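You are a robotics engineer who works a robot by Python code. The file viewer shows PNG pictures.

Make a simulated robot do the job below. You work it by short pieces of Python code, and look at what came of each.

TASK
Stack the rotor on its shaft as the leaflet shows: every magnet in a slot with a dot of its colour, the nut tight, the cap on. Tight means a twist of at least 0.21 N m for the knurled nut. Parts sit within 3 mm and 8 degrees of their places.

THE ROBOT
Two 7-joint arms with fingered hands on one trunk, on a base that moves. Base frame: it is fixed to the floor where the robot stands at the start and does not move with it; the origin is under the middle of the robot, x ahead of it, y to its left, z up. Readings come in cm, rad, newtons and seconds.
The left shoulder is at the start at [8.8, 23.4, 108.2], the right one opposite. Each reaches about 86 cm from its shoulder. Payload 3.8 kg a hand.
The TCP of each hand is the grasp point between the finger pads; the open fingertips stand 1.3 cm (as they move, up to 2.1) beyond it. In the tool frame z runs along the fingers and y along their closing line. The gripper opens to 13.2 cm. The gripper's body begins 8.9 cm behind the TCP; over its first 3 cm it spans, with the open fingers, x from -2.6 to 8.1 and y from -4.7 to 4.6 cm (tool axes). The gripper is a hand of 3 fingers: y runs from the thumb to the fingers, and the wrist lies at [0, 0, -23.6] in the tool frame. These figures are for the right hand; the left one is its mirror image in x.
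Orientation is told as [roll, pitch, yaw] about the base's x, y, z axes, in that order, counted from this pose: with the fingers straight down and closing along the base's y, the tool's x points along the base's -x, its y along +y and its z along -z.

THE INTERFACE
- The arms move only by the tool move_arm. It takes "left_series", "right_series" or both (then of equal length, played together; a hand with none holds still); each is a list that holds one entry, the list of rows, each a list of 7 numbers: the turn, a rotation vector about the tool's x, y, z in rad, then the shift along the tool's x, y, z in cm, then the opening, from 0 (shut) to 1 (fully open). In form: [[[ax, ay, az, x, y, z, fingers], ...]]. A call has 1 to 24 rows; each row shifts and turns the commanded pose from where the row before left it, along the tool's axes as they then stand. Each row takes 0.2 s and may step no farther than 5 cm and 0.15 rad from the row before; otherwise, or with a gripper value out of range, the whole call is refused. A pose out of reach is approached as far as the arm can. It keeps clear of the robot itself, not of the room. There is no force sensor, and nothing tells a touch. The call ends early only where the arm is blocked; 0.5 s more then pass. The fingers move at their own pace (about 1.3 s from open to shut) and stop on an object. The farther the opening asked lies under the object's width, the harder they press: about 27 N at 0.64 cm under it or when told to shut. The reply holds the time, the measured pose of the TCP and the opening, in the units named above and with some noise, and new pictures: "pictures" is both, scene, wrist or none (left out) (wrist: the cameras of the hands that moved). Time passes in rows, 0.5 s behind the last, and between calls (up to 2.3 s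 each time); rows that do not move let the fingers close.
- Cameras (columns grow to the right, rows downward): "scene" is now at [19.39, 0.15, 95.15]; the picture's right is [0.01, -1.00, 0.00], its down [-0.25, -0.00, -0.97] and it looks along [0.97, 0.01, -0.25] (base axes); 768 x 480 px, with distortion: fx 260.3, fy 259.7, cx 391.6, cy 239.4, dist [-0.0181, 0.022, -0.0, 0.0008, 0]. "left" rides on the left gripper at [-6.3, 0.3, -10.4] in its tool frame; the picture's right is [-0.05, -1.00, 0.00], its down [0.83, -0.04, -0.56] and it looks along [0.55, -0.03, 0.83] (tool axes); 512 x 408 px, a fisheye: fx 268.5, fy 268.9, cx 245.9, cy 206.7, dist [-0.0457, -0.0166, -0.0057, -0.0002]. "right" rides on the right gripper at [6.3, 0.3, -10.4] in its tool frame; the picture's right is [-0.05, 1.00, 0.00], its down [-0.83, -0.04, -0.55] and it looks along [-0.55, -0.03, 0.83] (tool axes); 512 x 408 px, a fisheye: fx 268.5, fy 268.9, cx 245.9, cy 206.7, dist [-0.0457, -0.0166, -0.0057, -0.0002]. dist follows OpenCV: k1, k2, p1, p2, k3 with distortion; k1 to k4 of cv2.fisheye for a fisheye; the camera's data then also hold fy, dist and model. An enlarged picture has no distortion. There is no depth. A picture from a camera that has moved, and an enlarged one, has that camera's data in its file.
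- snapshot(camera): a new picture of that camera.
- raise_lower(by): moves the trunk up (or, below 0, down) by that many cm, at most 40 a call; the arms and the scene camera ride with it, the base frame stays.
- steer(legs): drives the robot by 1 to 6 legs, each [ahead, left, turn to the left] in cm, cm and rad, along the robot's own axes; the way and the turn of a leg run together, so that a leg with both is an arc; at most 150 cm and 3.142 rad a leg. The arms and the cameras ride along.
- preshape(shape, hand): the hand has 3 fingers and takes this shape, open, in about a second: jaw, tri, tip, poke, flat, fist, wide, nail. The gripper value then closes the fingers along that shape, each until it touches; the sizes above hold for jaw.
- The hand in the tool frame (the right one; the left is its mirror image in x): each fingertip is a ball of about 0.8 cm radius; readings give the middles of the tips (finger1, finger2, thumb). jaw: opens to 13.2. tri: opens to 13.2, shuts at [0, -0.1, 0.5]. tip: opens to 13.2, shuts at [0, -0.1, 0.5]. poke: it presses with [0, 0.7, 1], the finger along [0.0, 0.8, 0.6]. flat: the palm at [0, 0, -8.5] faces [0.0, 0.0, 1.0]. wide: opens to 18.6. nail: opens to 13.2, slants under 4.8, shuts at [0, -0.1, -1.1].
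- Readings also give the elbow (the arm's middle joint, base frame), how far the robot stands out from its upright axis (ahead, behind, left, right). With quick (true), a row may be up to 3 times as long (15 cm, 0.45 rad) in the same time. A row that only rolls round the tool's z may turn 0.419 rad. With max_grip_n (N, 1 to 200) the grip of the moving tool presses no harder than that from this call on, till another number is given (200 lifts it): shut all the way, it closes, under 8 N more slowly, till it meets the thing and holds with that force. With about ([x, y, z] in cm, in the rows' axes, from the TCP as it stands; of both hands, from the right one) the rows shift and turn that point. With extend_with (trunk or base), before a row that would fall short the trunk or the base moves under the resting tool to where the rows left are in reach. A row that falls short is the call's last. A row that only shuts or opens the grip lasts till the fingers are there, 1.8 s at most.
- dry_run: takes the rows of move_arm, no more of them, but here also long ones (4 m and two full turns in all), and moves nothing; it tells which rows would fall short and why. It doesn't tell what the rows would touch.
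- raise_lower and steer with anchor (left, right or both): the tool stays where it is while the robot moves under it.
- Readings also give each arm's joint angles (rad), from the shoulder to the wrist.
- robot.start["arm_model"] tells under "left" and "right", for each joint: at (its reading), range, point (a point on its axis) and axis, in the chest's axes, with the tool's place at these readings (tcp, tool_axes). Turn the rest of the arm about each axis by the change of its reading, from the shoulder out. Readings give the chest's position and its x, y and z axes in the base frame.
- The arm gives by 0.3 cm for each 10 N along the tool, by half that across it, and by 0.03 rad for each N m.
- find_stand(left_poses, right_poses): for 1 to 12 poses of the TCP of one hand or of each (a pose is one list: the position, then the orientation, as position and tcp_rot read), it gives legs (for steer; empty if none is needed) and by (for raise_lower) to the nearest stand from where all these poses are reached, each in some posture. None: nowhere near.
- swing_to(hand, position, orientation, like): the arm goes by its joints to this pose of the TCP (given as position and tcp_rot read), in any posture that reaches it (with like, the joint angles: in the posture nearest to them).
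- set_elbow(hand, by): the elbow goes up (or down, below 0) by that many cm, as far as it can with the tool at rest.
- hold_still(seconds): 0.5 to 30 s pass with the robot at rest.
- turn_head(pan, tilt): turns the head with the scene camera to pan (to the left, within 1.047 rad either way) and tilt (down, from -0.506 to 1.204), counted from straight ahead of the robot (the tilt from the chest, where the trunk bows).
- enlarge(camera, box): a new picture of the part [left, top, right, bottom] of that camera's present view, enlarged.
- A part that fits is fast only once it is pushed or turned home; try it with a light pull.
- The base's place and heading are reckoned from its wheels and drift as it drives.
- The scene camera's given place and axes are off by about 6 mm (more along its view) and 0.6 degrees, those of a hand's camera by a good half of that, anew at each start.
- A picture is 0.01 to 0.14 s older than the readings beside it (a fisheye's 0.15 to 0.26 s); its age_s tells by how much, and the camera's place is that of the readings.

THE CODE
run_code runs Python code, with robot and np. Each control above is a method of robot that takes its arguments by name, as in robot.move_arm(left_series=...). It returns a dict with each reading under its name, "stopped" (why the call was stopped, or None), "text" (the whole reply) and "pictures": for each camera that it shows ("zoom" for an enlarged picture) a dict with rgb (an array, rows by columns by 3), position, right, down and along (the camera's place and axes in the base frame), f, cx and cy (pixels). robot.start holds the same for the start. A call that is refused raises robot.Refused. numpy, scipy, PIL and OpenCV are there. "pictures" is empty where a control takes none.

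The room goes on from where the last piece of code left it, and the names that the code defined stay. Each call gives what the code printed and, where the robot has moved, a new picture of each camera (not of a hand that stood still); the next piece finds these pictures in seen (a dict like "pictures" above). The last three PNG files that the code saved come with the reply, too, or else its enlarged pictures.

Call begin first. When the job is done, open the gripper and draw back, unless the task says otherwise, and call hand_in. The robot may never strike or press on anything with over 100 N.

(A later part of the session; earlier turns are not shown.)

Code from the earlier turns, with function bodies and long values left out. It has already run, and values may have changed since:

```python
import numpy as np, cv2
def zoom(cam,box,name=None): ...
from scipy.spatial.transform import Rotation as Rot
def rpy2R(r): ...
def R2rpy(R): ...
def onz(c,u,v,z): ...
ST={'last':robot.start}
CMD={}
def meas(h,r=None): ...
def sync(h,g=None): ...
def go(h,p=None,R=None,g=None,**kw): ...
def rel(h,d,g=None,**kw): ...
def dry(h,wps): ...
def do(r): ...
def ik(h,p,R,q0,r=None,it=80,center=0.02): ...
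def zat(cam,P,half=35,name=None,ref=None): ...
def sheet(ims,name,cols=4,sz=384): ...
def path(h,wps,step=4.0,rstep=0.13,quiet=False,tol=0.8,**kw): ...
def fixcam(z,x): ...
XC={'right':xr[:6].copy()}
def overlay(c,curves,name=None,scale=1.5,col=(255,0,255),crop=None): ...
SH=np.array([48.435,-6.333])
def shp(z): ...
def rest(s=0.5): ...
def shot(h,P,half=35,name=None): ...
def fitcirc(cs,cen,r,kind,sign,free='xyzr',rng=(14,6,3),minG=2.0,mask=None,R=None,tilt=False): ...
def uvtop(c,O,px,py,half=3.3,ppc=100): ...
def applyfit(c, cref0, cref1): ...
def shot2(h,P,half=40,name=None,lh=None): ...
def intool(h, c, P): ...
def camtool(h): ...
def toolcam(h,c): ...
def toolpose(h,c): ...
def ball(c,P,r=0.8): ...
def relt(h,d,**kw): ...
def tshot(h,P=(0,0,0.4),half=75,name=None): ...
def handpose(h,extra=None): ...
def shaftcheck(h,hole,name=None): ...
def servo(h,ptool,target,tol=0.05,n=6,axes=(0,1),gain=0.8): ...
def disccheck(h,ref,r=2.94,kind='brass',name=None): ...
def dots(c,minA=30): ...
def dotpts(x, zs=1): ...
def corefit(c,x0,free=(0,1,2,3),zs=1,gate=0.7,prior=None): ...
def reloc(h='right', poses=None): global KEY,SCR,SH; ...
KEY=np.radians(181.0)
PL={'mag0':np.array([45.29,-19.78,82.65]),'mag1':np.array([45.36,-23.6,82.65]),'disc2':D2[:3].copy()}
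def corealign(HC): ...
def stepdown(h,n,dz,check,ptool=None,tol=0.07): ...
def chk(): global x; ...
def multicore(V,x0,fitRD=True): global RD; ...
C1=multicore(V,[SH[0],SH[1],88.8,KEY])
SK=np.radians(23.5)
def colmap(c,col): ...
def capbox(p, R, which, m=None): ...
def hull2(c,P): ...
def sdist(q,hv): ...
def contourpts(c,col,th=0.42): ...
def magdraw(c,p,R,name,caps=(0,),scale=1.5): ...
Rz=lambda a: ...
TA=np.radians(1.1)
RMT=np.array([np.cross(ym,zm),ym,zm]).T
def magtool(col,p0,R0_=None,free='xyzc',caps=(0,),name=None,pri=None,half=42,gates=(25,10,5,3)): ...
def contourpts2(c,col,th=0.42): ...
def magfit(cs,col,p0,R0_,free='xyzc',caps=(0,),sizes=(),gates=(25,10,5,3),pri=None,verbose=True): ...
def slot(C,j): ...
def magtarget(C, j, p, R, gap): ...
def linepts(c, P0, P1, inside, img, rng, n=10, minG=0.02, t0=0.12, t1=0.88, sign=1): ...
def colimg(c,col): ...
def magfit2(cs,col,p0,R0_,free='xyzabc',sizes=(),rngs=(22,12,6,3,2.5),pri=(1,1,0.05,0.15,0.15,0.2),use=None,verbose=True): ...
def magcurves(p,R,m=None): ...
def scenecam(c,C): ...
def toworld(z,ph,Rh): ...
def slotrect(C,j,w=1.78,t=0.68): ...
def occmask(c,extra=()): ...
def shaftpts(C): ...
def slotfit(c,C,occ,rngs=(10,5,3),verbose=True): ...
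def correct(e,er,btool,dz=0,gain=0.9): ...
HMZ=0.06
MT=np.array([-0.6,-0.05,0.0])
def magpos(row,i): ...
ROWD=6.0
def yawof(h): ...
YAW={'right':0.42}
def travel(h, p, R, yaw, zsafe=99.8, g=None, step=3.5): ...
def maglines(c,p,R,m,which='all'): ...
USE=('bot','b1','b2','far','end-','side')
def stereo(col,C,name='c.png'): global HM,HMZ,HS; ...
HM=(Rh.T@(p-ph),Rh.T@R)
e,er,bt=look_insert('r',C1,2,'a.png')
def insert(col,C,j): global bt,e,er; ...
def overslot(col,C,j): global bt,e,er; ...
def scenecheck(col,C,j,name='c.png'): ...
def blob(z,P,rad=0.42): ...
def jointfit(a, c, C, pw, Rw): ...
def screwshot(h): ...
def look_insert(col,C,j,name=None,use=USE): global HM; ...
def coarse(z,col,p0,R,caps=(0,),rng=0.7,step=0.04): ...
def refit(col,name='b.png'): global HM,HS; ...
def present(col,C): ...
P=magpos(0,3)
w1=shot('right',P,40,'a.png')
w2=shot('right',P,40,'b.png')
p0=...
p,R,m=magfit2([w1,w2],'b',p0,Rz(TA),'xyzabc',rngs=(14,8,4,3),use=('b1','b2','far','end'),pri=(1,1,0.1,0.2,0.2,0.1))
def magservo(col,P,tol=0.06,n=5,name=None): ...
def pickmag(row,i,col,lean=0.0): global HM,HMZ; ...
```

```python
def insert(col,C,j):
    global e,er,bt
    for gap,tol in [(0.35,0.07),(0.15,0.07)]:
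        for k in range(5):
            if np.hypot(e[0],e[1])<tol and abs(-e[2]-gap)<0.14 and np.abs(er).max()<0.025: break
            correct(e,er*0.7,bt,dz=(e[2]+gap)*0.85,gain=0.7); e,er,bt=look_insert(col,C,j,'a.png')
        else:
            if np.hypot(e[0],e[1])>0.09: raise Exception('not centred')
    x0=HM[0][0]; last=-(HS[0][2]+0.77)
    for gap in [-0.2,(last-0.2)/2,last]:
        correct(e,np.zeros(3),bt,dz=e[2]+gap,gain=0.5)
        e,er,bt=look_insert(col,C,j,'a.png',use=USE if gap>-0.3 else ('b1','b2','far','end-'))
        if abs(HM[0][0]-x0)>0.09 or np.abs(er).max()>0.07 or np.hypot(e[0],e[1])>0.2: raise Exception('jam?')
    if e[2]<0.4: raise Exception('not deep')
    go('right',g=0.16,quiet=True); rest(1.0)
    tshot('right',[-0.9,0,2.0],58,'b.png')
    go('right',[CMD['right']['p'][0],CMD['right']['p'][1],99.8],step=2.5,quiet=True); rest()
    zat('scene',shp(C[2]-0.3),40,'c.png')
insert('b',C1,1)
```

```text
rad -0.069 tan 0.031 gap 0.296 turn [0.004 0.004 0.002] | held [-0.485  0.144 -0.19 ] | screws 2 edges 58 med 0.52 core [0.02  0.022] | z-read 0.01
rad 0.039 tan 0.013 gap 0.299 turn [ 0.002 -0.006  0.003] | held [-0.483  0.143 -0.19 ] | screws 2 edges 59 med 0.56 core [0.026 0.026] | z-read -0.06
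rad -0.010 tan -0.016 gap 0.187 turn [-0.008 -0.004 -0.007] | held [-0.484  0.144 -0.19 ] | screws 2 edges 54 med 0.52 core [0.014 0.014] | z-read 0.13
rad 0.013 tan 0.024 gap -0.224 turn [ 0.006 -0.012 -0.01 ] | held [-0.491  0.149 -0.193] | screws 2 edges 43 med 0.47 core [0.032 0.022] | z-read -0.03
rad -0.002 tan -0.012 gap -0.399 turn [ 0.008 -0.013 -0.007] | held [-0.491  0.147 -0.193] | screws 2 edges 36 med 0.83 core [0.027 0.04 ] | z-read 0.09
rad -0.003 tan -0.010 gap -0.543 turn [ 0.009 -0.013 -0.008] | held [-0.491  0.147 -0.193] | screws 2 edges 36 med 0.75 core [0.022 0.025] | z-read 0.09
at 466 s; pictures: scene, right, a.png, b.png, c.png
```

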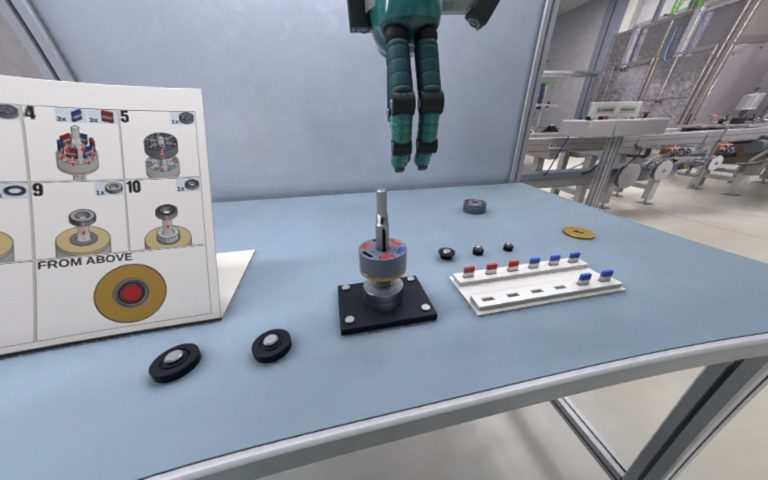

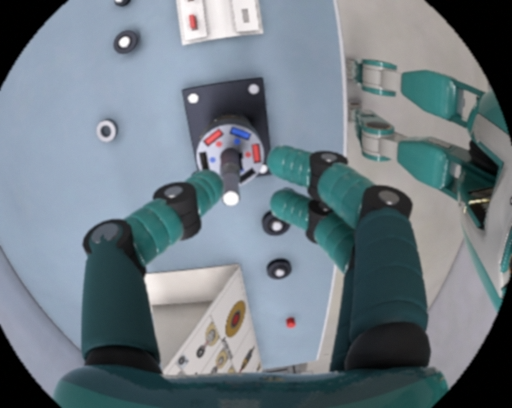

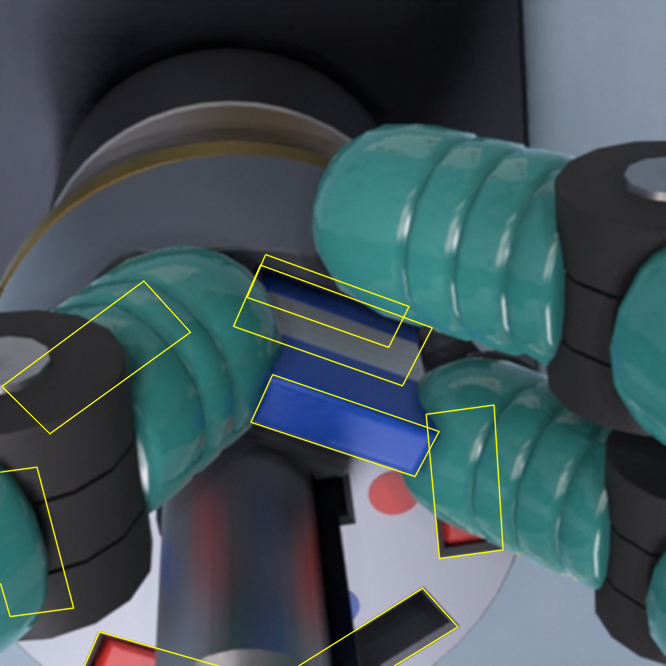

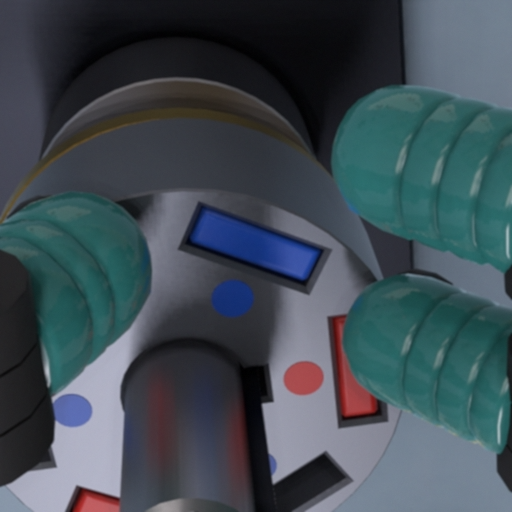

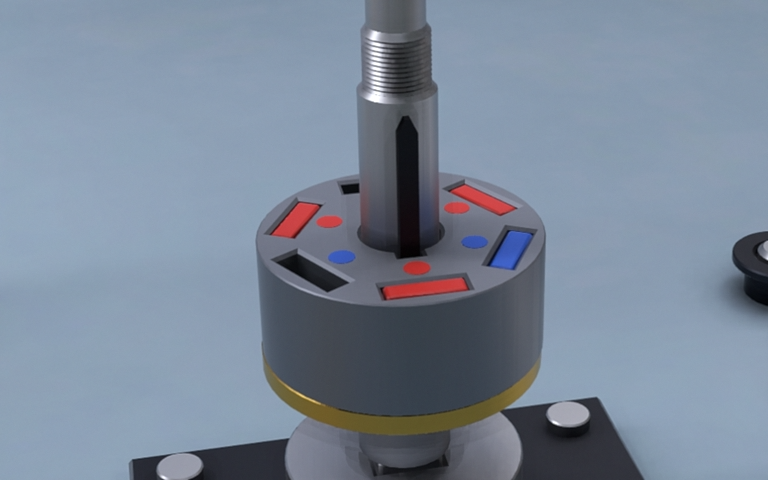

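```python
pickmag(0,4,'b'); present('b',C1); overslot('b',C1,3)
```

```text
tray [-0.694 -0.288  1.565] 0.52 [0.006 0.022]
tray [-0.588 -0.091  1.585] 0.53 [-0.008  0.019]
tray [-0.616 -0.157  0.69 ] 0.53 [ 0.004 -0.007]
tray [-0.605  0.068  0.71 ] 0.53 [-0.025  0.018]
tray [-0.566 -0.012  0.745] 0.53 [-0.026  0.018]
tray [-0.556  0.025 -0.055] 0.53 [-0.016  0.015]
tray [-0.582 -0.043 -0.065] 0.53 [-0.002  0.027]
held [-0.7   0.19  0.  ] 0.43 1.02 [[1.15, 0.6, 0.32], [-1.23, 1.43, 0.47], [-0.02, -1.17, 0.34]]
mag [-0.678  0.046 -0.003] dturn [ 0.024 -0.001  0.022] {} bot:3/-1.6 b1:12/-0.2 b2:12/-0.8 far:12/-0.2 end-:7/0.2 side:4/2.6
handpose [ 50.988 -10.523  91.943] [ 0.004 -0.002  2.509] rms 0.11661197677874847 reading [ 50.93 -10.55  91.97]
scene dots 5 [ 0.01  -0.11   0.038] 0.27
mag [ 50.524 -10.272  92.2  ] dturn [ 0.027 -0.013 -0.017] {} bot:3/-0.8 b1:12/-0.3 b2:12/0.1 far:12/0.3 end-:7/-0.4 side:6/1.0 bot:12/0.3 b1:12/-0.1 b2:12/-0.6 far:12/-0.0 end-:7/0.0 side:7/1.9 sidef:6/-0.2
stereo in tool [-0.523  0.073 -0.256] [ 0.053 -0.006  0.039]
rad 0.040 tan 0.045 gap 0.826 turn [-0.001 -0.005  0.007] | held [-0.515  0.071 -0.254] | screws 3 edges 58 med 0.62 core [0.004 0.014] | z-read 0.03
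rad 0.035 tan 0.055 gap 0.417 turn [-0.002 -0.005 -0.001] | held [-0.515  0.071 -0.254] | screws 3 edges 57 med 0.31 core [0.009 0.022] | z-read -0.06
at 494 s; pictures: scene, right, b.png, a.png, c.png
```

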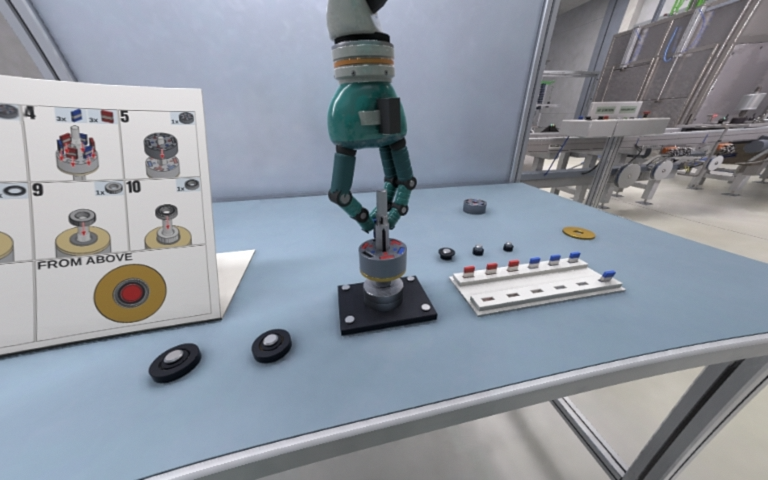

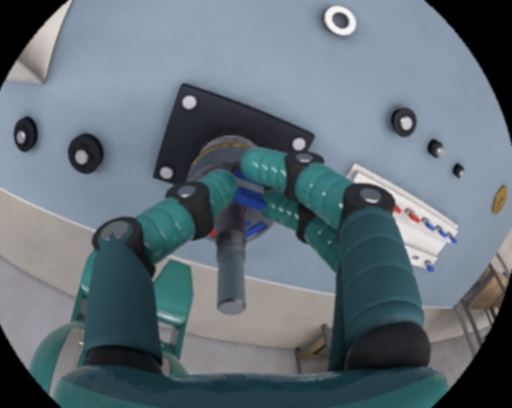

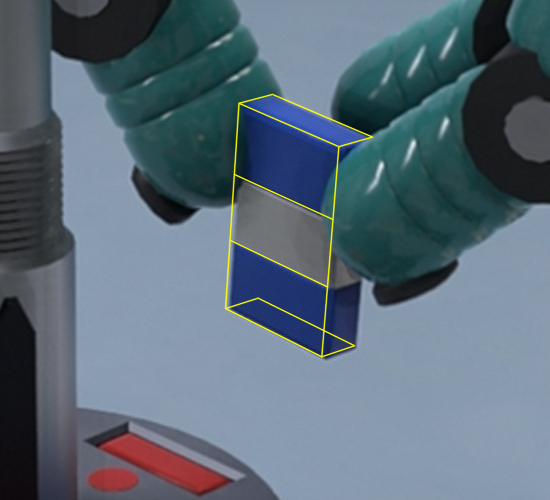

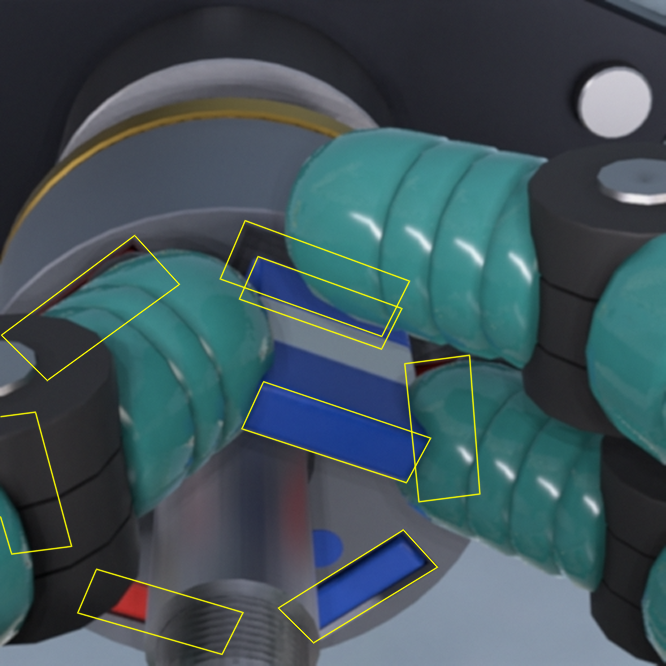

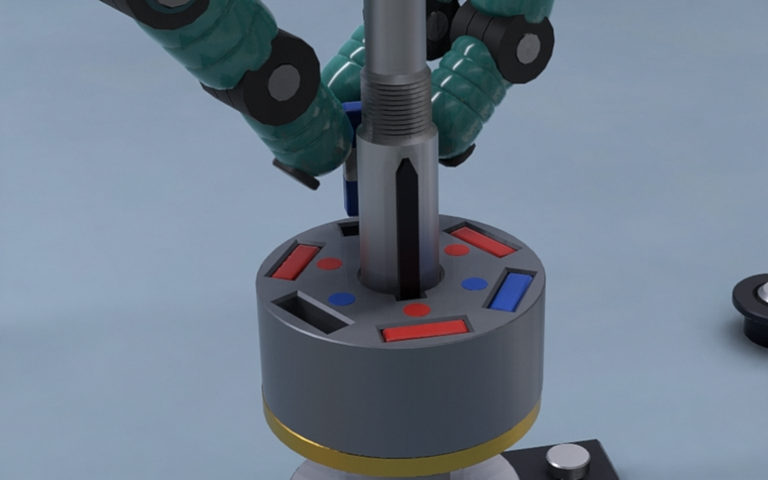

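```python
insert('b',C1,3)
pt,Rt=magtarget(C1,5,np.array([-0.6,0.05,0]),RMT,1.0)
print(ST['last']['right_joint angles'],[l for l in ST['last']['text'].split('\n') if 'allow' in l])
dry('right',[([pt[0],pt[1],99.8],rpy2R([0,0,4.6]),None),([pt[0],pt[1],99.8],Rt,None),(pt-[0,0,2],Rt,None)])
print(ik('right',pt,Rt,np.array(ST['last']['right_joint angles'])-[0,0,0,0,0,0,2.0]))
```

```text
rad -0.089 tan 0.028 gap 0.320 turn [0.003 0.001 0.001] | held [-0.516  0.072 -0.254] | screws 3 edges 49 med 0.25 core [-0.021  0.001] | z-read 0.07
rad 0.035 tan -0.010 gap 0.201 turn [ 0.006  0.001 -0.001] | held [-0.515  0.072 -0.254] | screws 3 edges 48 med 0.24 core [-0.023  0.023] | z-read -0.03
rad 0.000 tan -0.069 gap -0.208 turn [ 0.005 -0.002 -0.001] | held [-0.517  0.075 -0.255] | screws 3 edges 36 med 0.32 core [-0.019  0.005] | z-read 0.03
rad -0.011 tan -0.069 gap -0.301 turn [ 0.006  0.    -0.003] | held [-0.516  0.073 -0.255] | screws 3 edges 38 med 0.26 core [-0.026  0.002] | z-read 0.06
rad -0.013 tan -0.014 gap -0.503 turn [ 0.002  0.014 -0.005] | held [-0.52   0.07  -0.257] | screws 3 edges 37 med 0.26 core [-0.034  0.004] | z-read 0.15
[1.93, 0.75, -1.419, 1.513, -1.4, 1.545, -0.873] []
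every row is in reach
right fingertips at the last pose, as now bent (base frame): [[46.8, -2.0, 89.8], [48.8, -3.3, 89.8], [45.5, -5.7, 89.9]]
(array([ 1.831,  0.732, -1.484,  1.658, -1.457,  1.386, -2.798]), np.float64(2.571634514822707e-14), np.float64(0.20431905157875763))
at 503 s; pictures: scene, right, a.png, b.png, c.png
```

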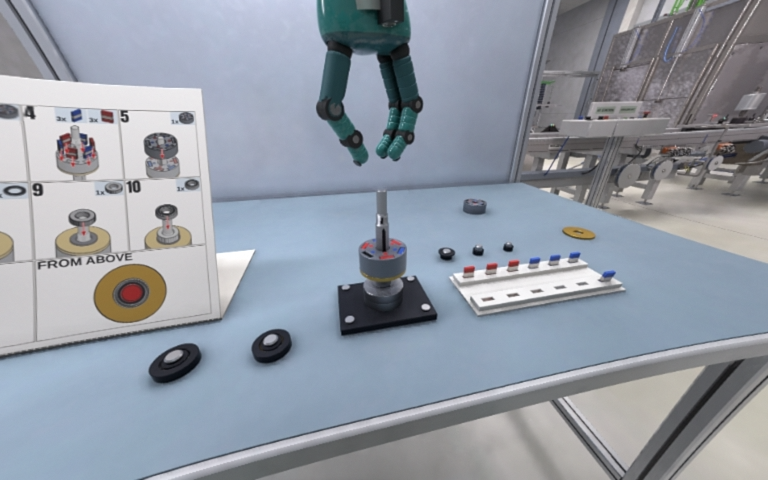

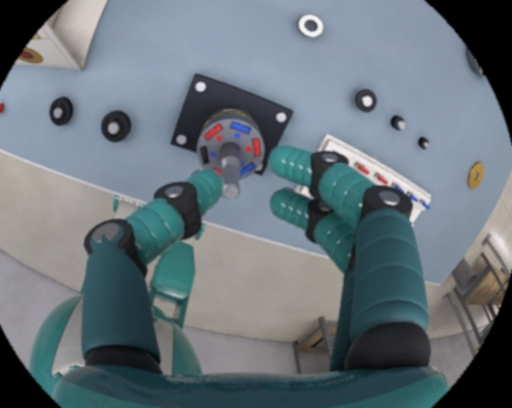

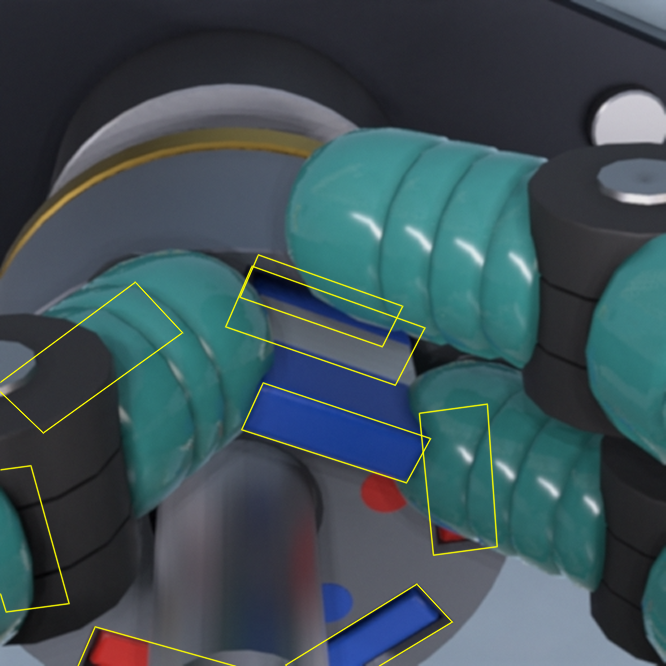

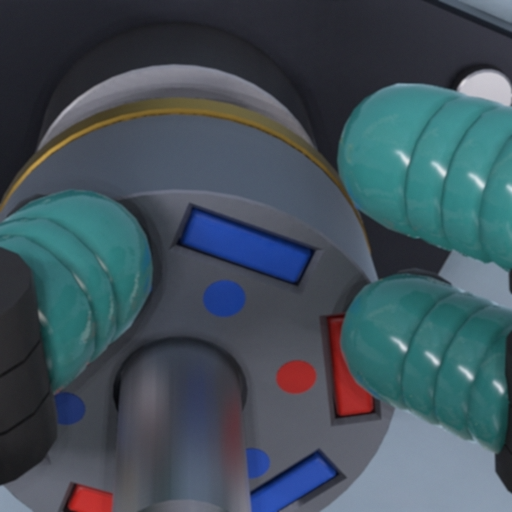

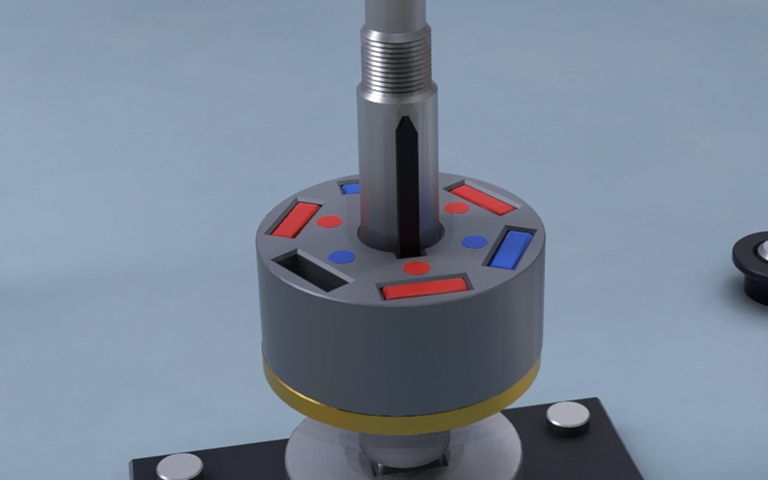

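```python
def magpos(row,i):
    return PL['mag0']+i*3.84*np.array([np.sin(TA),-np.cos(TA),0])+row*ROWD*np.array([np.cos(TA),np.sin(TA),0])+[0,-0.15,0.03*i]
pickmag(0,5,'b'); present('b',C1); overslot('b',C1,5)
```

```text
tray [-0.469 -0.079  1.715] 0.46 [-0.009 -0.009]
tray [-0.523 -0.002  1.69 ] 0.46 [-0.023 -0.012]
tray [-0.665 -0.005  0.735] 0.48 [-0.045 -0.015]
tray [-0.587  0.043 -0.035] 0.49 [-0.047 -0.007]
tray [-0.605  0.052 -0.035] 0.49 [-0.025  0.002]
tray [-0.582 -0.092 -0.   ] 0.49 [-0.042 -0.022]
held [-0.62  0.15  0.  ] 0.32 0.93 [[1.23, 0.73, 0.39], [-1.28, 1.38, 0.49], [0.02, -1.2, 0.47]]
mag [-0.516  0.14  -0.   ] dturn [-0.008 -0.022 -0.031] {} bot:5/-0.1 b1:1/-1.2 far:12/0.0 end-:7/-0.1 side:1/-0.2
handpose [ 50.891 -10.459  92.057] [-0.006  0.002  2.506] rms 0.111528741670359 reading [ 50.92 -10.48  92.16]
scene dots 5 [ 0.007 -0.117  0.038] 0.3
mag [ 50.369 -10.222  91.952] dturn [ 0.137  0.014 -0.034] {} bot:12/-0.1 b1:12/-0.4 b2:12/-0.0 far:12/0.2 end-:7/0.2 side:7/0.0 bot:12/0.1 b1:12/0.1 b2:12/-0.8 far:11/-0.2 end-:7/-0.6 side:7/0.5 sidef:7/0.4
stereo in tool [-0.561  0.119  0.104] [ 0.095 -0.113  0.002]
rad -0.228 tan 0.080 gap 0.946 turn [-0.02  -0.024 -0.008] | held [-0.526  0.112  0.104] | screws 2 edges 74 med 0.41 core [-0.016 -0.016] | z-read 0.07
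rad -0.018 tan 0.131 gap 0.508 turn [-0.002  0.009  0.01 ] | held [-0.538  0.18   0.103] | screws 2 edges 73 med 0.58 core [ 0.004 -0.004] | z-read 0.14
at 538 s; pictures: scene, right, b.png, a.png, c.png
```

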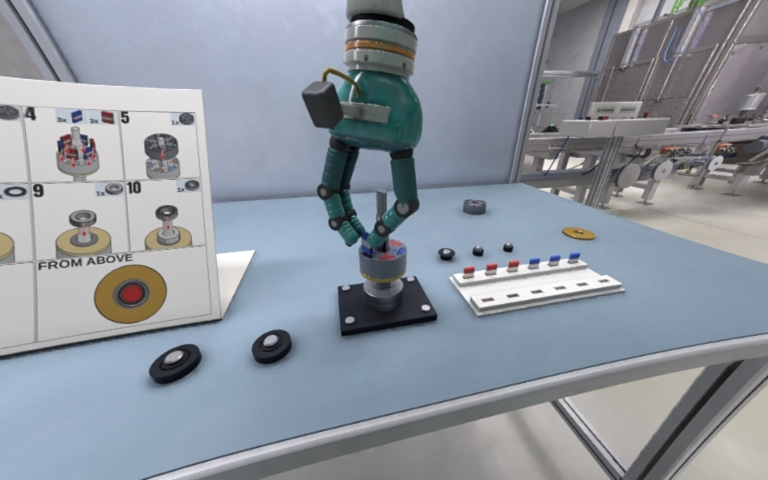

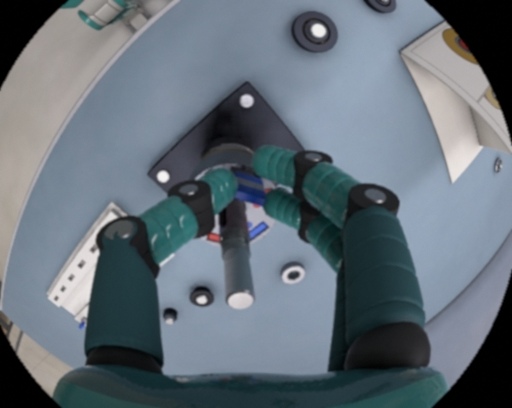

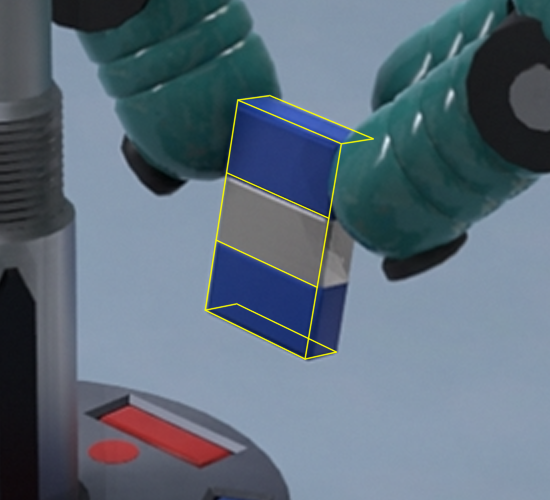

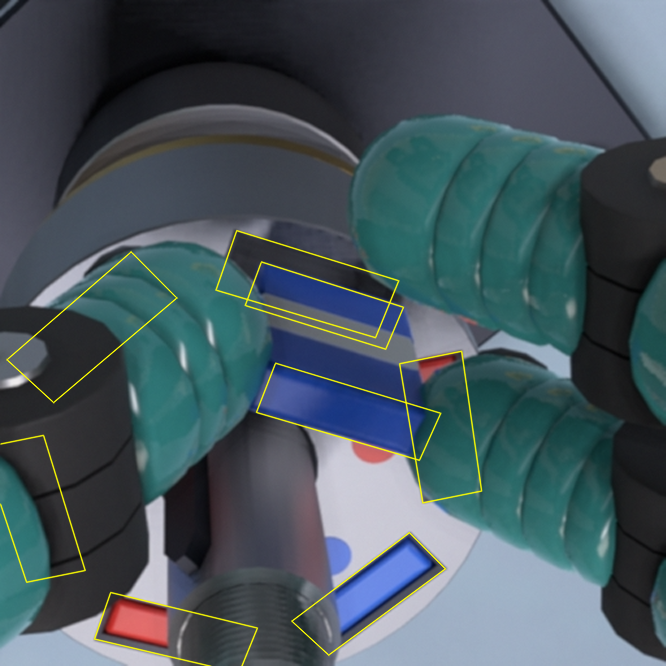

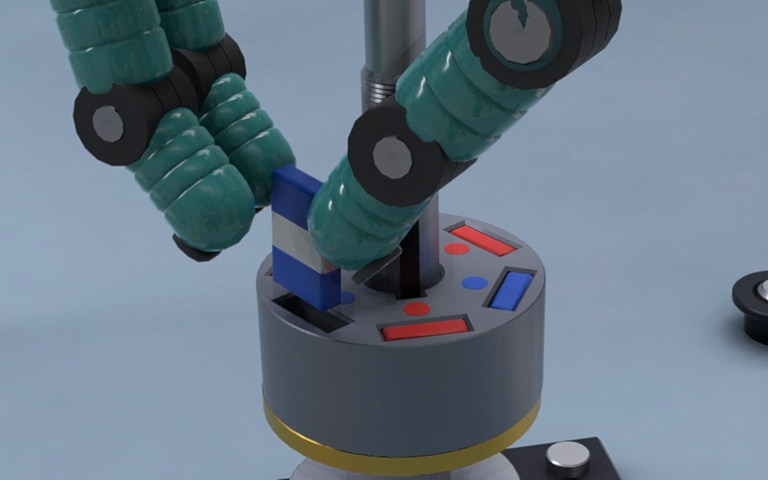

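```python
HM=(HM[0]-[0,0.06,0],HM[1])
stereo('b',C1,'b.png'); e,er,bt=look_insert('b',C1,5)
correct(e,er*0.8,bt,dz=e[2]+0.4,gain=0.8)
stereo('b',C1,'b.png'); e,er,bt=look_insert('b',C1,5,'a.png')
```

```text
handpose [46.739 -4.342 91.908] [ 0.097  0.083 -0.632] rms 0.07324090697957085 reading [46.57 -4.43 91.77]
scene dots 3 [ 0.009 -0.096  0.055] 0.34
mag [47.325 -4.596 91.549] dturn [ 0.031 -0.023  0.014] {} bot:12/-0.3 b1:12/-0.3 b2:12/-0.0 far:12/-0.1 end-:7/0.1 side:7/0.2 bot:12/0.2 b1:12/-0.4 b2:10/-0.6 far:8/0.6 sidef:5/1.3 side:7/-0.2
stereo in tool [-0.65   0.111  0.319] [ 0.052 -0.088 -0.018]
rad 0.048 tan 0.202 gap 0.280 turn [-0.035  0.032 -0.007] | held [-0.648  0.101  0.318] | screws 2 edges 72 med 0.57 core [ 0.004 -0.003] | z-read 0.14
handpose [46.619 -4.298 91.972] [ 0.053  0.087 -0.636] rms 0.0812100559941472 reading [46.47 -4.2  91.9 ]
scene dots 3 [ 0.012 -0.094  0.053] 0.32
mag [47.212 -4.558 91.62 ] dturn [-0.022  0.046 -0.012] {} bot:12/-0.2 b1:12/-0.4 b2:12/-0.1 far:12/-0.0 end-:6/0.4 side:7/0.6 bot:12/0.2 b1:12/-0.4 b2:10/-0.4 far:8/0.3 sidef:5/0.7 side:7/-0.4
stereo in tool [-0.66   0.128  0.303] [ 0.095 -0.063 -0.007]
rad -0.023 tan -0.108 gap 0.369 turn [ 0.019 -0.045  0.001] | held [-0.657  0.118  0.303] | screws 2 edges 60 med 0.52 core [0.003 0.001] | z-read 0.10
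at 539 s; pictures: scene, b.png, a.png
```

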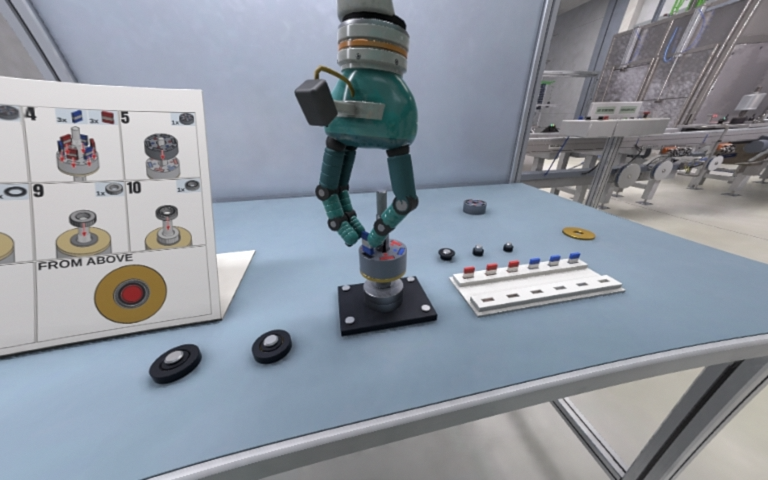

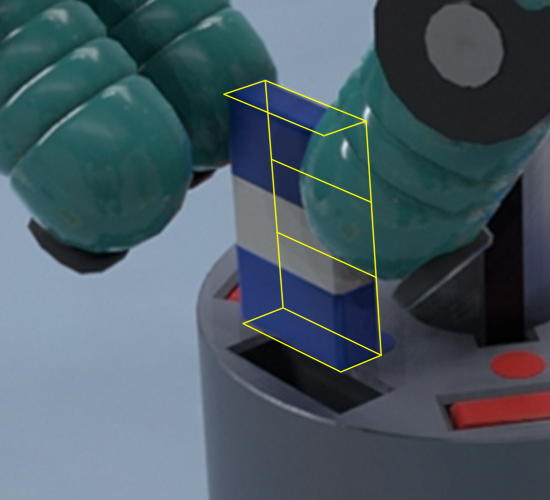

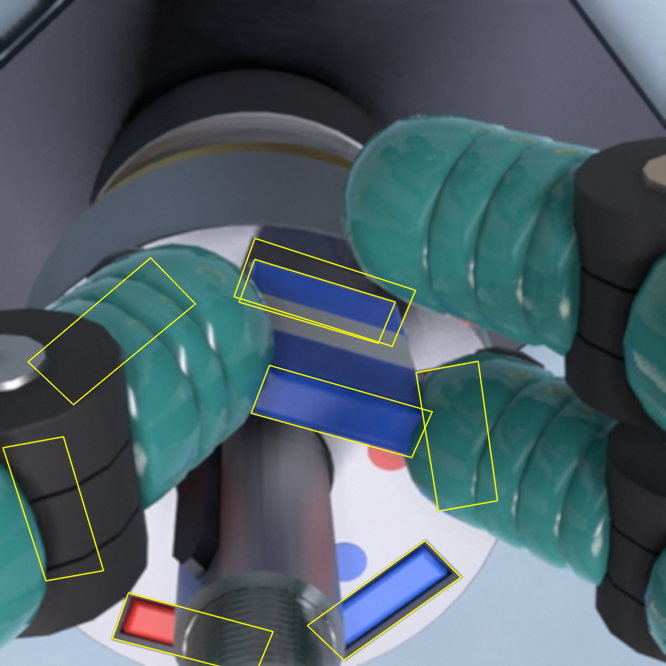

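```python
HS=(np.array([HS[0][0],HS[0][1],0.25]),Rot.from_rotvec([-0.018,0,0]).as_matrix()@HS[1])
e,er,bt=look_insert('b',C1,5,'a.png')
def insert(col,C,j):
    global e,er,bt
    for gap,tol in [(0.35,0.07),(0.15,0.07)]:
        for k in range(5):
            if np.hypot(e[0],e[1])<tol and abs(-e[2]-gap)<0.14 and np.abs(er).max()<0.025: break
            correct(e,er*0.7,bt,dz=(e[2]+gap)*0.85,gain=0.7); e,er,bt=look_insert(col,C,j,'a.png')
        else:
            if np.hypot(e[0],e[1])>0.09: raise Exception('not centred')
    x0=HM[0][0]; last=max(-0.8,-(HS[0][2]+0.77))
    for gap in [-0.2,(last-0.2)/2,last]:
        correct(e,np.zeros(3),bt,dz=e[2]+gap,gain=0.5)
        e,er,bt=look_insert(col,C,j,'a.png',use=USE if gap>-0.3 else ('b1','b2','far','end-'))
        if abs(HM[0][0]-x0)>0.09 or np.abs(er).max()>0.07 or np.hypot(e[0],e[1])>0.2: raise Exception('jam?')
    if e[2]<0.4: raise Exception('not deep')
    go('right',g=0.16,quiet=True); rest(1.0)
    tshot('right',[-0.9,0,2.0],58,'b.png')
    s,a=slot(C,j); rel('right',[0.3*np.cos(a),0.3*np.sin(a),1.2],quiet=True)
    go('right',[CMD['right']['p'][0],CMD['right']['p'][1],99.8],step=2.5,quiet=True); rest()
    zat('scene',shp(C[2]-0.3),40,'c.png')
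insert('b',C1,5)
```

```text
rad -0.042 tan -0.114 gap 0.421 turn [ 0.013 -0.031 -0.004] | held [-0.615  0.09   0.252] | screws 2 edges 61 med 0.51 core [0.003 0.   ] | z-read 0.10
rad -0.005 tan 0.070 gap 0.362 turn [-0.007  0.004  0.005] | held [-0.615  0.1    0.25 ] | screws 2 edges 69 med 0.47 core [ 0.002 -0.007] | z-read 0.04
rad 0.004 tan 0.081 gap 0.358 turn [ 0.005 -0.005  0.002] | held [-0.626  0.127  0.251] | screws 2 edges 65 med 0.48 core [-0.002 -0.013] | z-read 0.04
rad 0.023 tan -0.111 gap 0.360 turn [ 0.002 -0.002 -0.002] | held [-0.608  0.082  0.25 ] | screws 2 edges 66 med 0.52 core [ 0.007 -0.012] | z-read -0.01
rad -0.040 tan 0.038 gap 0.411 turn [-0.003 -0.003  0.002] | held [-0.626  0.126  0.251] | screws 2 edges 66 med 0.47 core [ 0.007 -0.009] | z-read 0.08
rad -0.035 tan 0.043 gap 0.200 turn [-0.002  0.008 -0.   ] | held [-0.625  0.125  0.251] | screws 2 edges 64 med 0.57 core [ 0.003 -0.011] | z-read 0.01
rad -0.024 tan 0.004 gap -0.228 turn [ 0.003  0.014 -0.002] | held [-0.606  0.082  0.251] | screws 2 edges 49 med 0.47 core [ 0.004 -0.003] | z-read 0.05
rad 0.003 tan -0.037 gap -0.476 turn [0.002 0.009 0.002] | held [-0.603  0.076  0.251] | screws 2 edges 48 med 0.49 core [ 0.009 -0.028] | z-read 0.12
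rad 0.002 tan -0.026 gap -0.810 turn [0.006 0.012 0.002] | held [-0.602  0.077  0.251] | screws 2 edges 43 med 0.43 core [-0.002 -0.01 ] | z-read 0.00
at 552 s; pictures: scene, right, a.png, b.png, c.png
```

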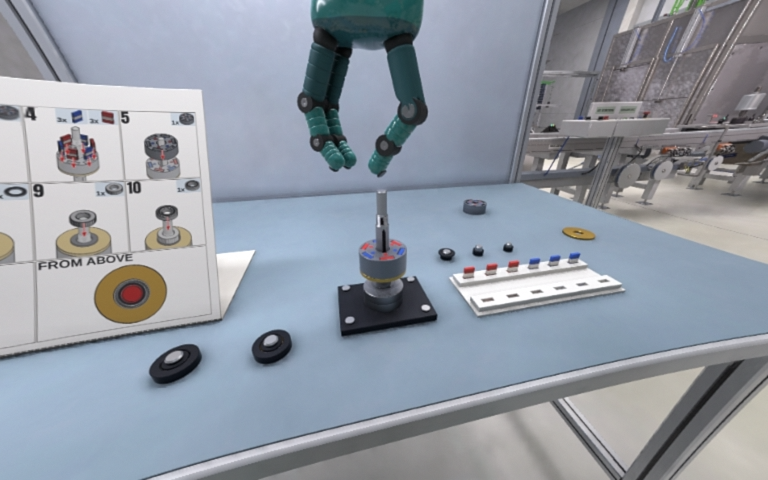

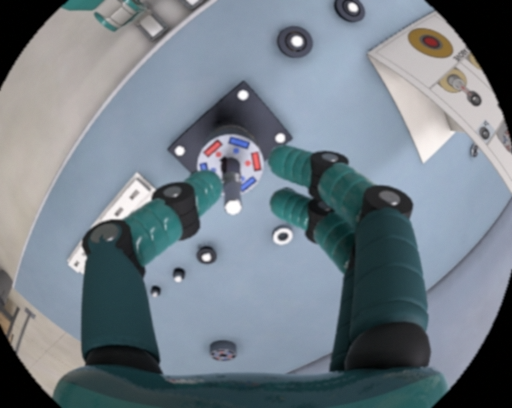

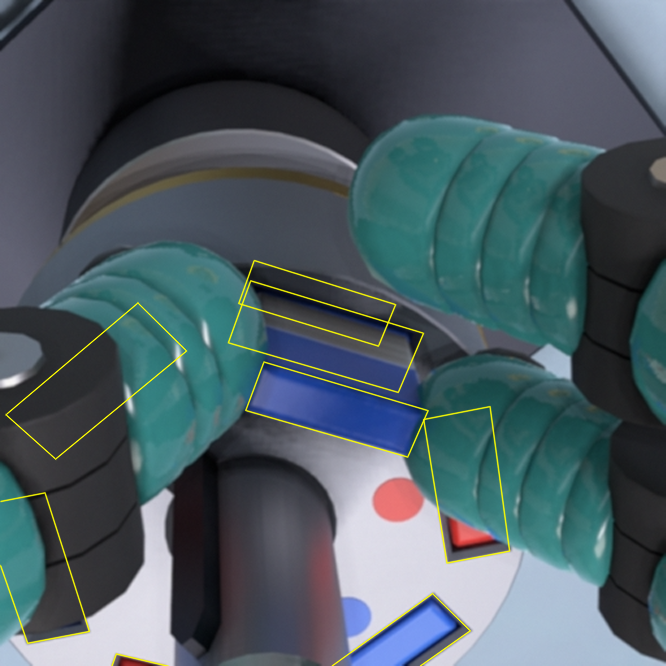

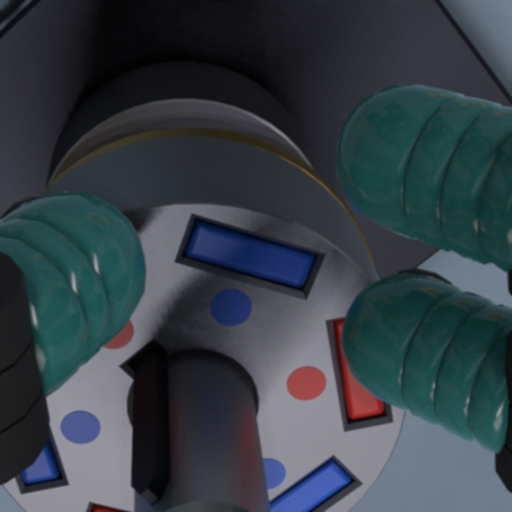

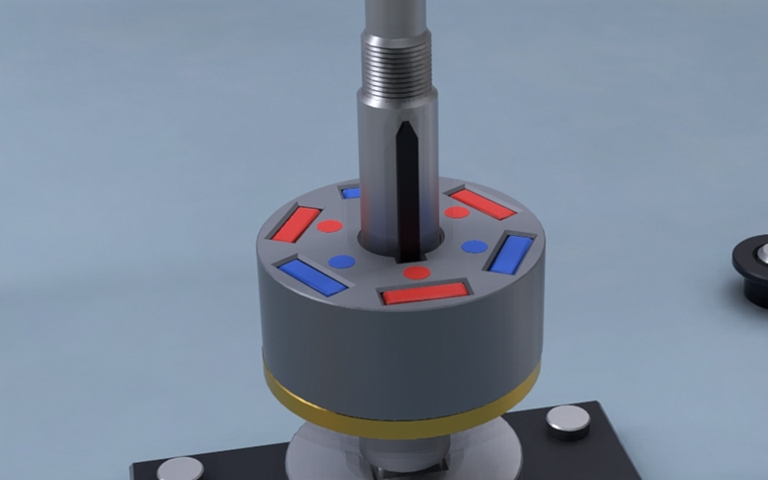

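```python
travel('right',[48,-30,100],rpy2R([0,0,0.3]),0.3,g=0.6)
r=do(robot.steer(legs=[[19,0,0]])); rest(); sync('left'); sync('right'); print(ST['last']['robot x, y, heading'],meas('right')[0])
Rg=rpy2R([0,0,0.1]); YAW['right']=0.1
go('right',[78,-36.7,93],Rg); rest()
k3=shot('right',[80.5,-36.7,82.5],50,'a.png')
x=corefit(k3,[80.5,-36.7,82.5,np.radians(150.5)],free=(0,1,2,3),gate=1.0)
```

```text
[18.6, 0.18, -0.012] [ 66.64 -30.17  99.72]
right t 566.0 pos [ 78.05 -36.42  93.13] rpy [ 0.002 -0.004  0.097] w 7.73 err [0.05 0.28 0.13] rerr [ 0.002 -0.004 -0.003] stopped None
core [ 80.402 -37.242  82.749   2.628   0.      0.   ] deg 150.6 n [0, 1, 2, 3, 4, 5] rms 0.05
at 566 s; pictures: scene, right, left, a.png
```

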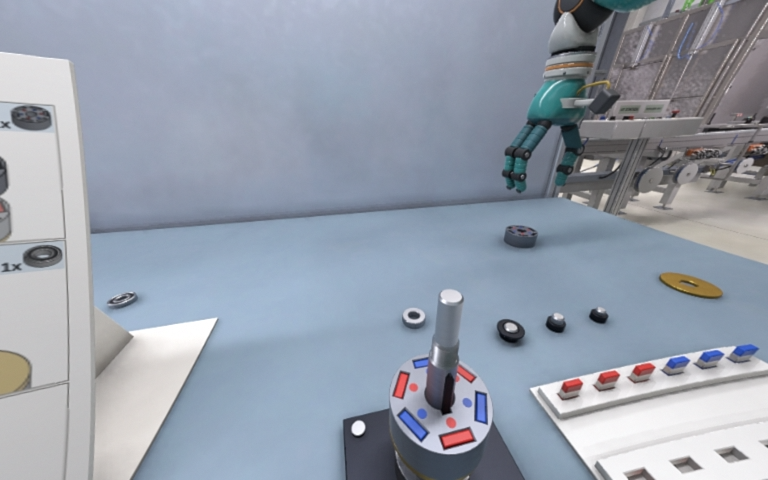

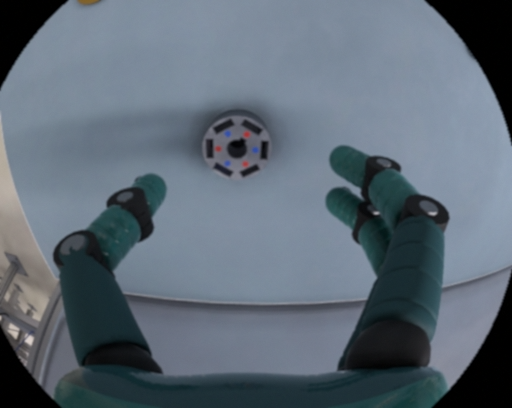

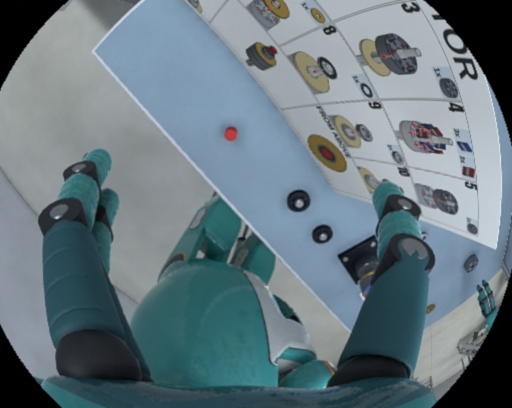

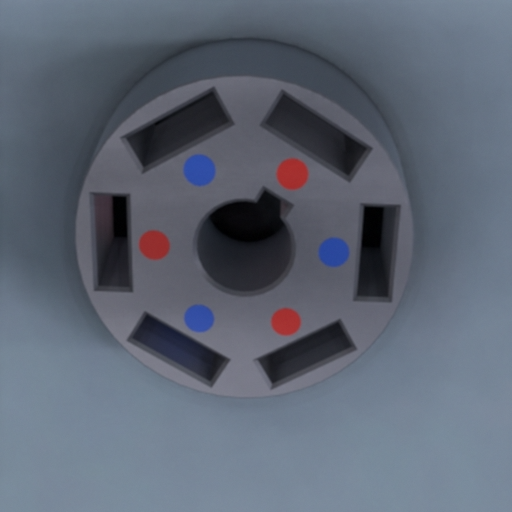

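```python
pg=np.array([x[0],x[1],82.1]); th=np.radians(35.1)
go('right',pg+[0,0,4],Rg); rest()
z=tshot('right',[0,0,3.4],70); x=corefit(z,[0,0,3.4,th],zs=-1)
relt('right',[x[0],x[1]-0.05,0],quiet=True)
rel('right',[0,0,-(x[2]+0.6)],step=1.5); rest()
z=tshot('right',[0,0,-0.3],80); x=corefit(z,[0,0,-0.6,th],zs=-1)
if abs(x[0])>0.08 or abs(x[1])>0.15: relt('right',[x[0]*0.8,(x[1]-0.05)*0.8,0],quiet=True); rest()
go('right',g=0.36,max_grip_n=20); rest(1.0)
z=tshot('right',[0,0,-0.3],80); x=corefit(z,x,free=range(6),zs=-1)
rel('right',[0,0,3],step=0.8); rest()
z=tshot('right',[0,0,-0.3],80,'a.png'); HC=corefit(z,x,free=range(6),zs=-1); print(ST['last']['right_width'],ST['last']['right_fingertips'])
zb=fixcam(zoom('scene',[70,265,180,335],'b.png'),XC['scene'])
```

```text
right t 567.3 pos [ 80.51 -37.1   86.35] rpy [ 0.002 -0.004  0.097] w 7.73 err [0.108 0.142 0.25 ] rerr [ 0.002 -0.004 -0.003] stopped None
core [ 0.342 -0.178  3.534  0.612  0.     0.   ] deg 35.1 n [0, 1, 2, 3, 4, 5] rms 0.05
right t 569.3 pos [ 80.12 -37.29  82.  ] rpy [ 0.001 -0.004  0.097] w 7.73 err [0.035 0.213 0.034] rerr [ 0.001 -0.004 -0.003] stopped None
core [-0.102  0.086 -0.497  0.613  0.     0.   ] deg 35.1 n [0, 1, 2, 3, 4, 5] rms 0.1
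right t 572.0 pos [ 80.26 -37.34  82.08] rpy [ 0.001 -0.004  0.097] w 5.12 err [0.097 0.126 0.114] rerr [ 0.001 -0.004 -0.003] stopped None
core [ 0.032  0.05  -0.523  0.608  0.001  0.003] deg 34.9 n [0, 1, 2, 3, 4, 5] rms 0.04
right t 574.2 pos [ 80.32 -37.27  85.12] rpy [ 0.001 -0.005  0.097] w 5.14 err [0.157 0.196 0.154] rerr [ 0.001 -0.005 -0.003] stopped None
core [ 0.033  0.055 -0.501  0.606  0.002 -0.001] deg 34.7 n [0, 1, 2, 3, 4, 5] rms 0.03
5.14 [[1.17, 3.43, 0.54], [-1.21, 3.32, 0.52], [-0.02, -3.37, 0.32]]
at 575 s; pictures: scene, right, a.png, b.png
```

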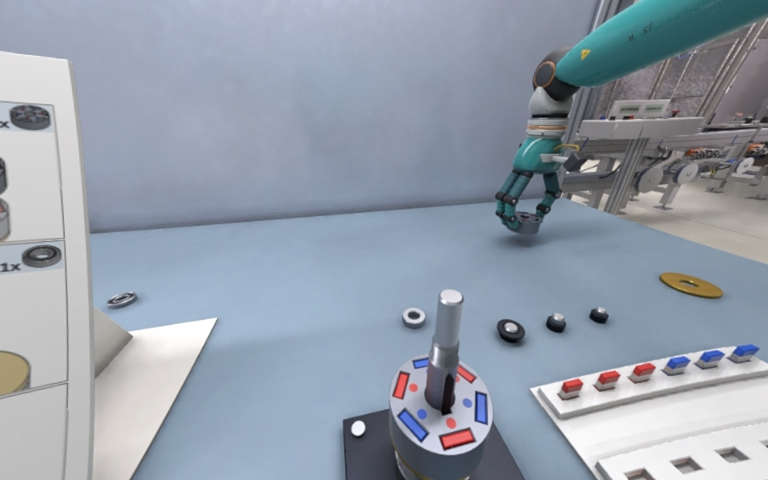

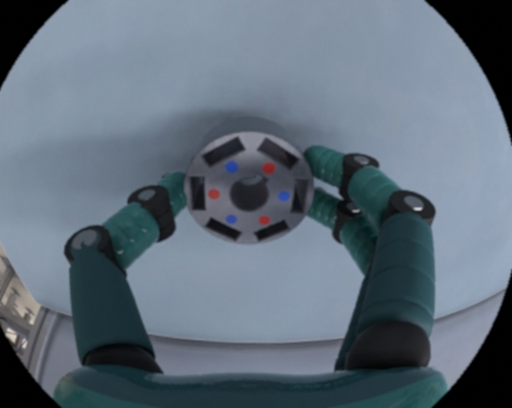

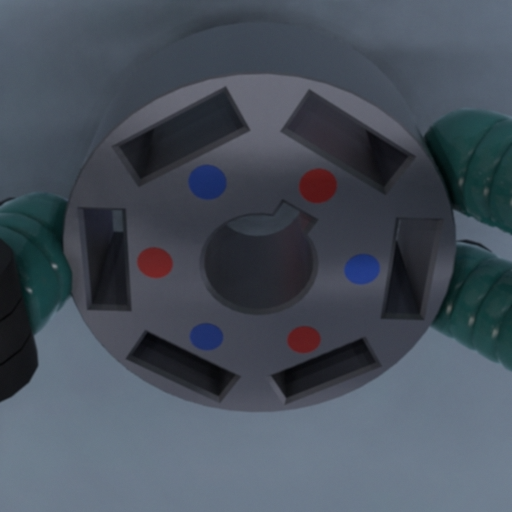

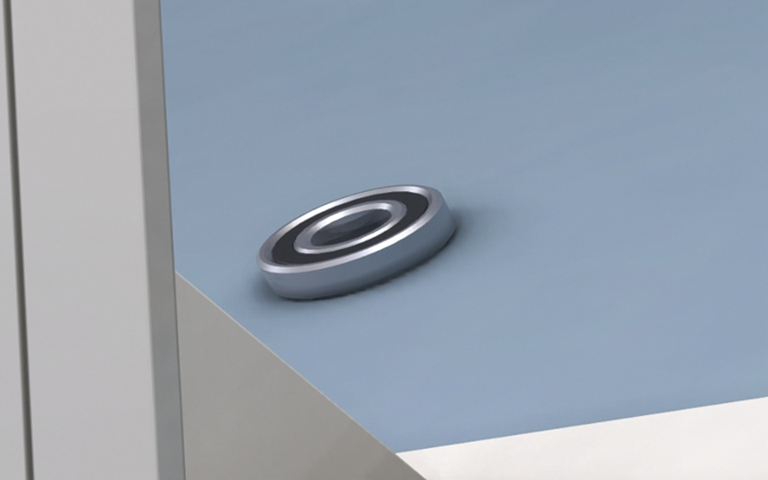

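```python
print('bearing',onz(zb,350,226,80.8))
path('right',[([77,-35,92],None,None),([66,-22,101],rpy2R([0,0,0.8]),None)],step=2.5); YAW['right']=0.8
r=do(robot.steer(legs=[[-18.7,0,0.008]])); rest(); sync('left'); sync('right'); print(ST['last']['robot x, y, heading'],meas('right')[0])
PL['c1']=C1[:3].copy(); k0=KEY
reloc('right',[([47.5,-9,101],[0,0,0.62]),([48.4,-9.5,101],[0,0,1.0]),([47,-7,101],[0,0,0.33]),([49.5,-7.5,101.5],[0,0,1.5])]); print(SH,np.degrees(KEY))
C1[:3]=PL['c1']; C1[3]+=KEY-k0
go('right',[48.4,-6.5,101],rpy2R([0,0,0.62]),quiet=True); YAW['right']=0.62; rest()
z=tshot('right',[0,0,-0.3],80); HC=corefit(z,HC,free=range(6),zs=-1)
Rp,bot=corealign(HC); print(R2rpy(Rp),bot)
go('right',shp(98.5)-Rp@bot,Rp,step=2); go('right',shp(96.6)-Rp@bot,Rp,step=1); rest()
p,R=servo('right',bot,shp(0),tol=0.07)
sd=zat('scene',shp(94),55,'b.png')
```

```text
bearing [75.63 28.18 80.8 ]
right t 577.6 pos [ 65.94 -21.91 100.96] rpy [ 0.002 -0.002  0.803] w 5.14 err [-0.06  0.09 -0.04] rerr [0.003 0.    0.003] stopped None
[-0.19, 0.1, -0.002] [ 47.21 -21.42 100.88]
reloc [ 0.132 -0.385 -0.007] [3, 3, 3, 2] 0.49242844942038333
[48.521 -6.906] 180.44782819481506
core [ 0.013  0.054 -0.468  0.601  0.003  0.006] deg 34.4 n [0, 1, 2, 3, 4, 5] rms 0.06
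[ 0.003 -0.006  0.609] [0.028 0.047 1.932]
right t 591.4 pos [ 48.67  -7.04 100.47] rpy [-0.001 -0.008  0.612] w 5.12 err [ 0.106 -0.1    0.038] rerr [-0.002 -0.003  0.003] stopped None
right t 592.2 pos [48.7  -7.19 98.41] rpy [-0.001 -0.008  0.612] w 5.12 err [ 0.136 -0.25  -0.122] rerr [-0.002 -0.003  0.003] stopped None
handpose [48.869 -7.151 98.507] [ 0.    -0.007  0.613] rms 0.0829366635947794 reading [48.71 -7.21 98.41]
   err [-0.309  0.214 -0.   ]
handpose [48.541 -6.87  98.574] [-0.    -0.007  0.613] rms 0.09023571536392654 reading [48.51 -7.   98.73]
   err [ 0.019 -0.066 -0.   ]
at 594 s; pictures: scene, right, left, b.png
```

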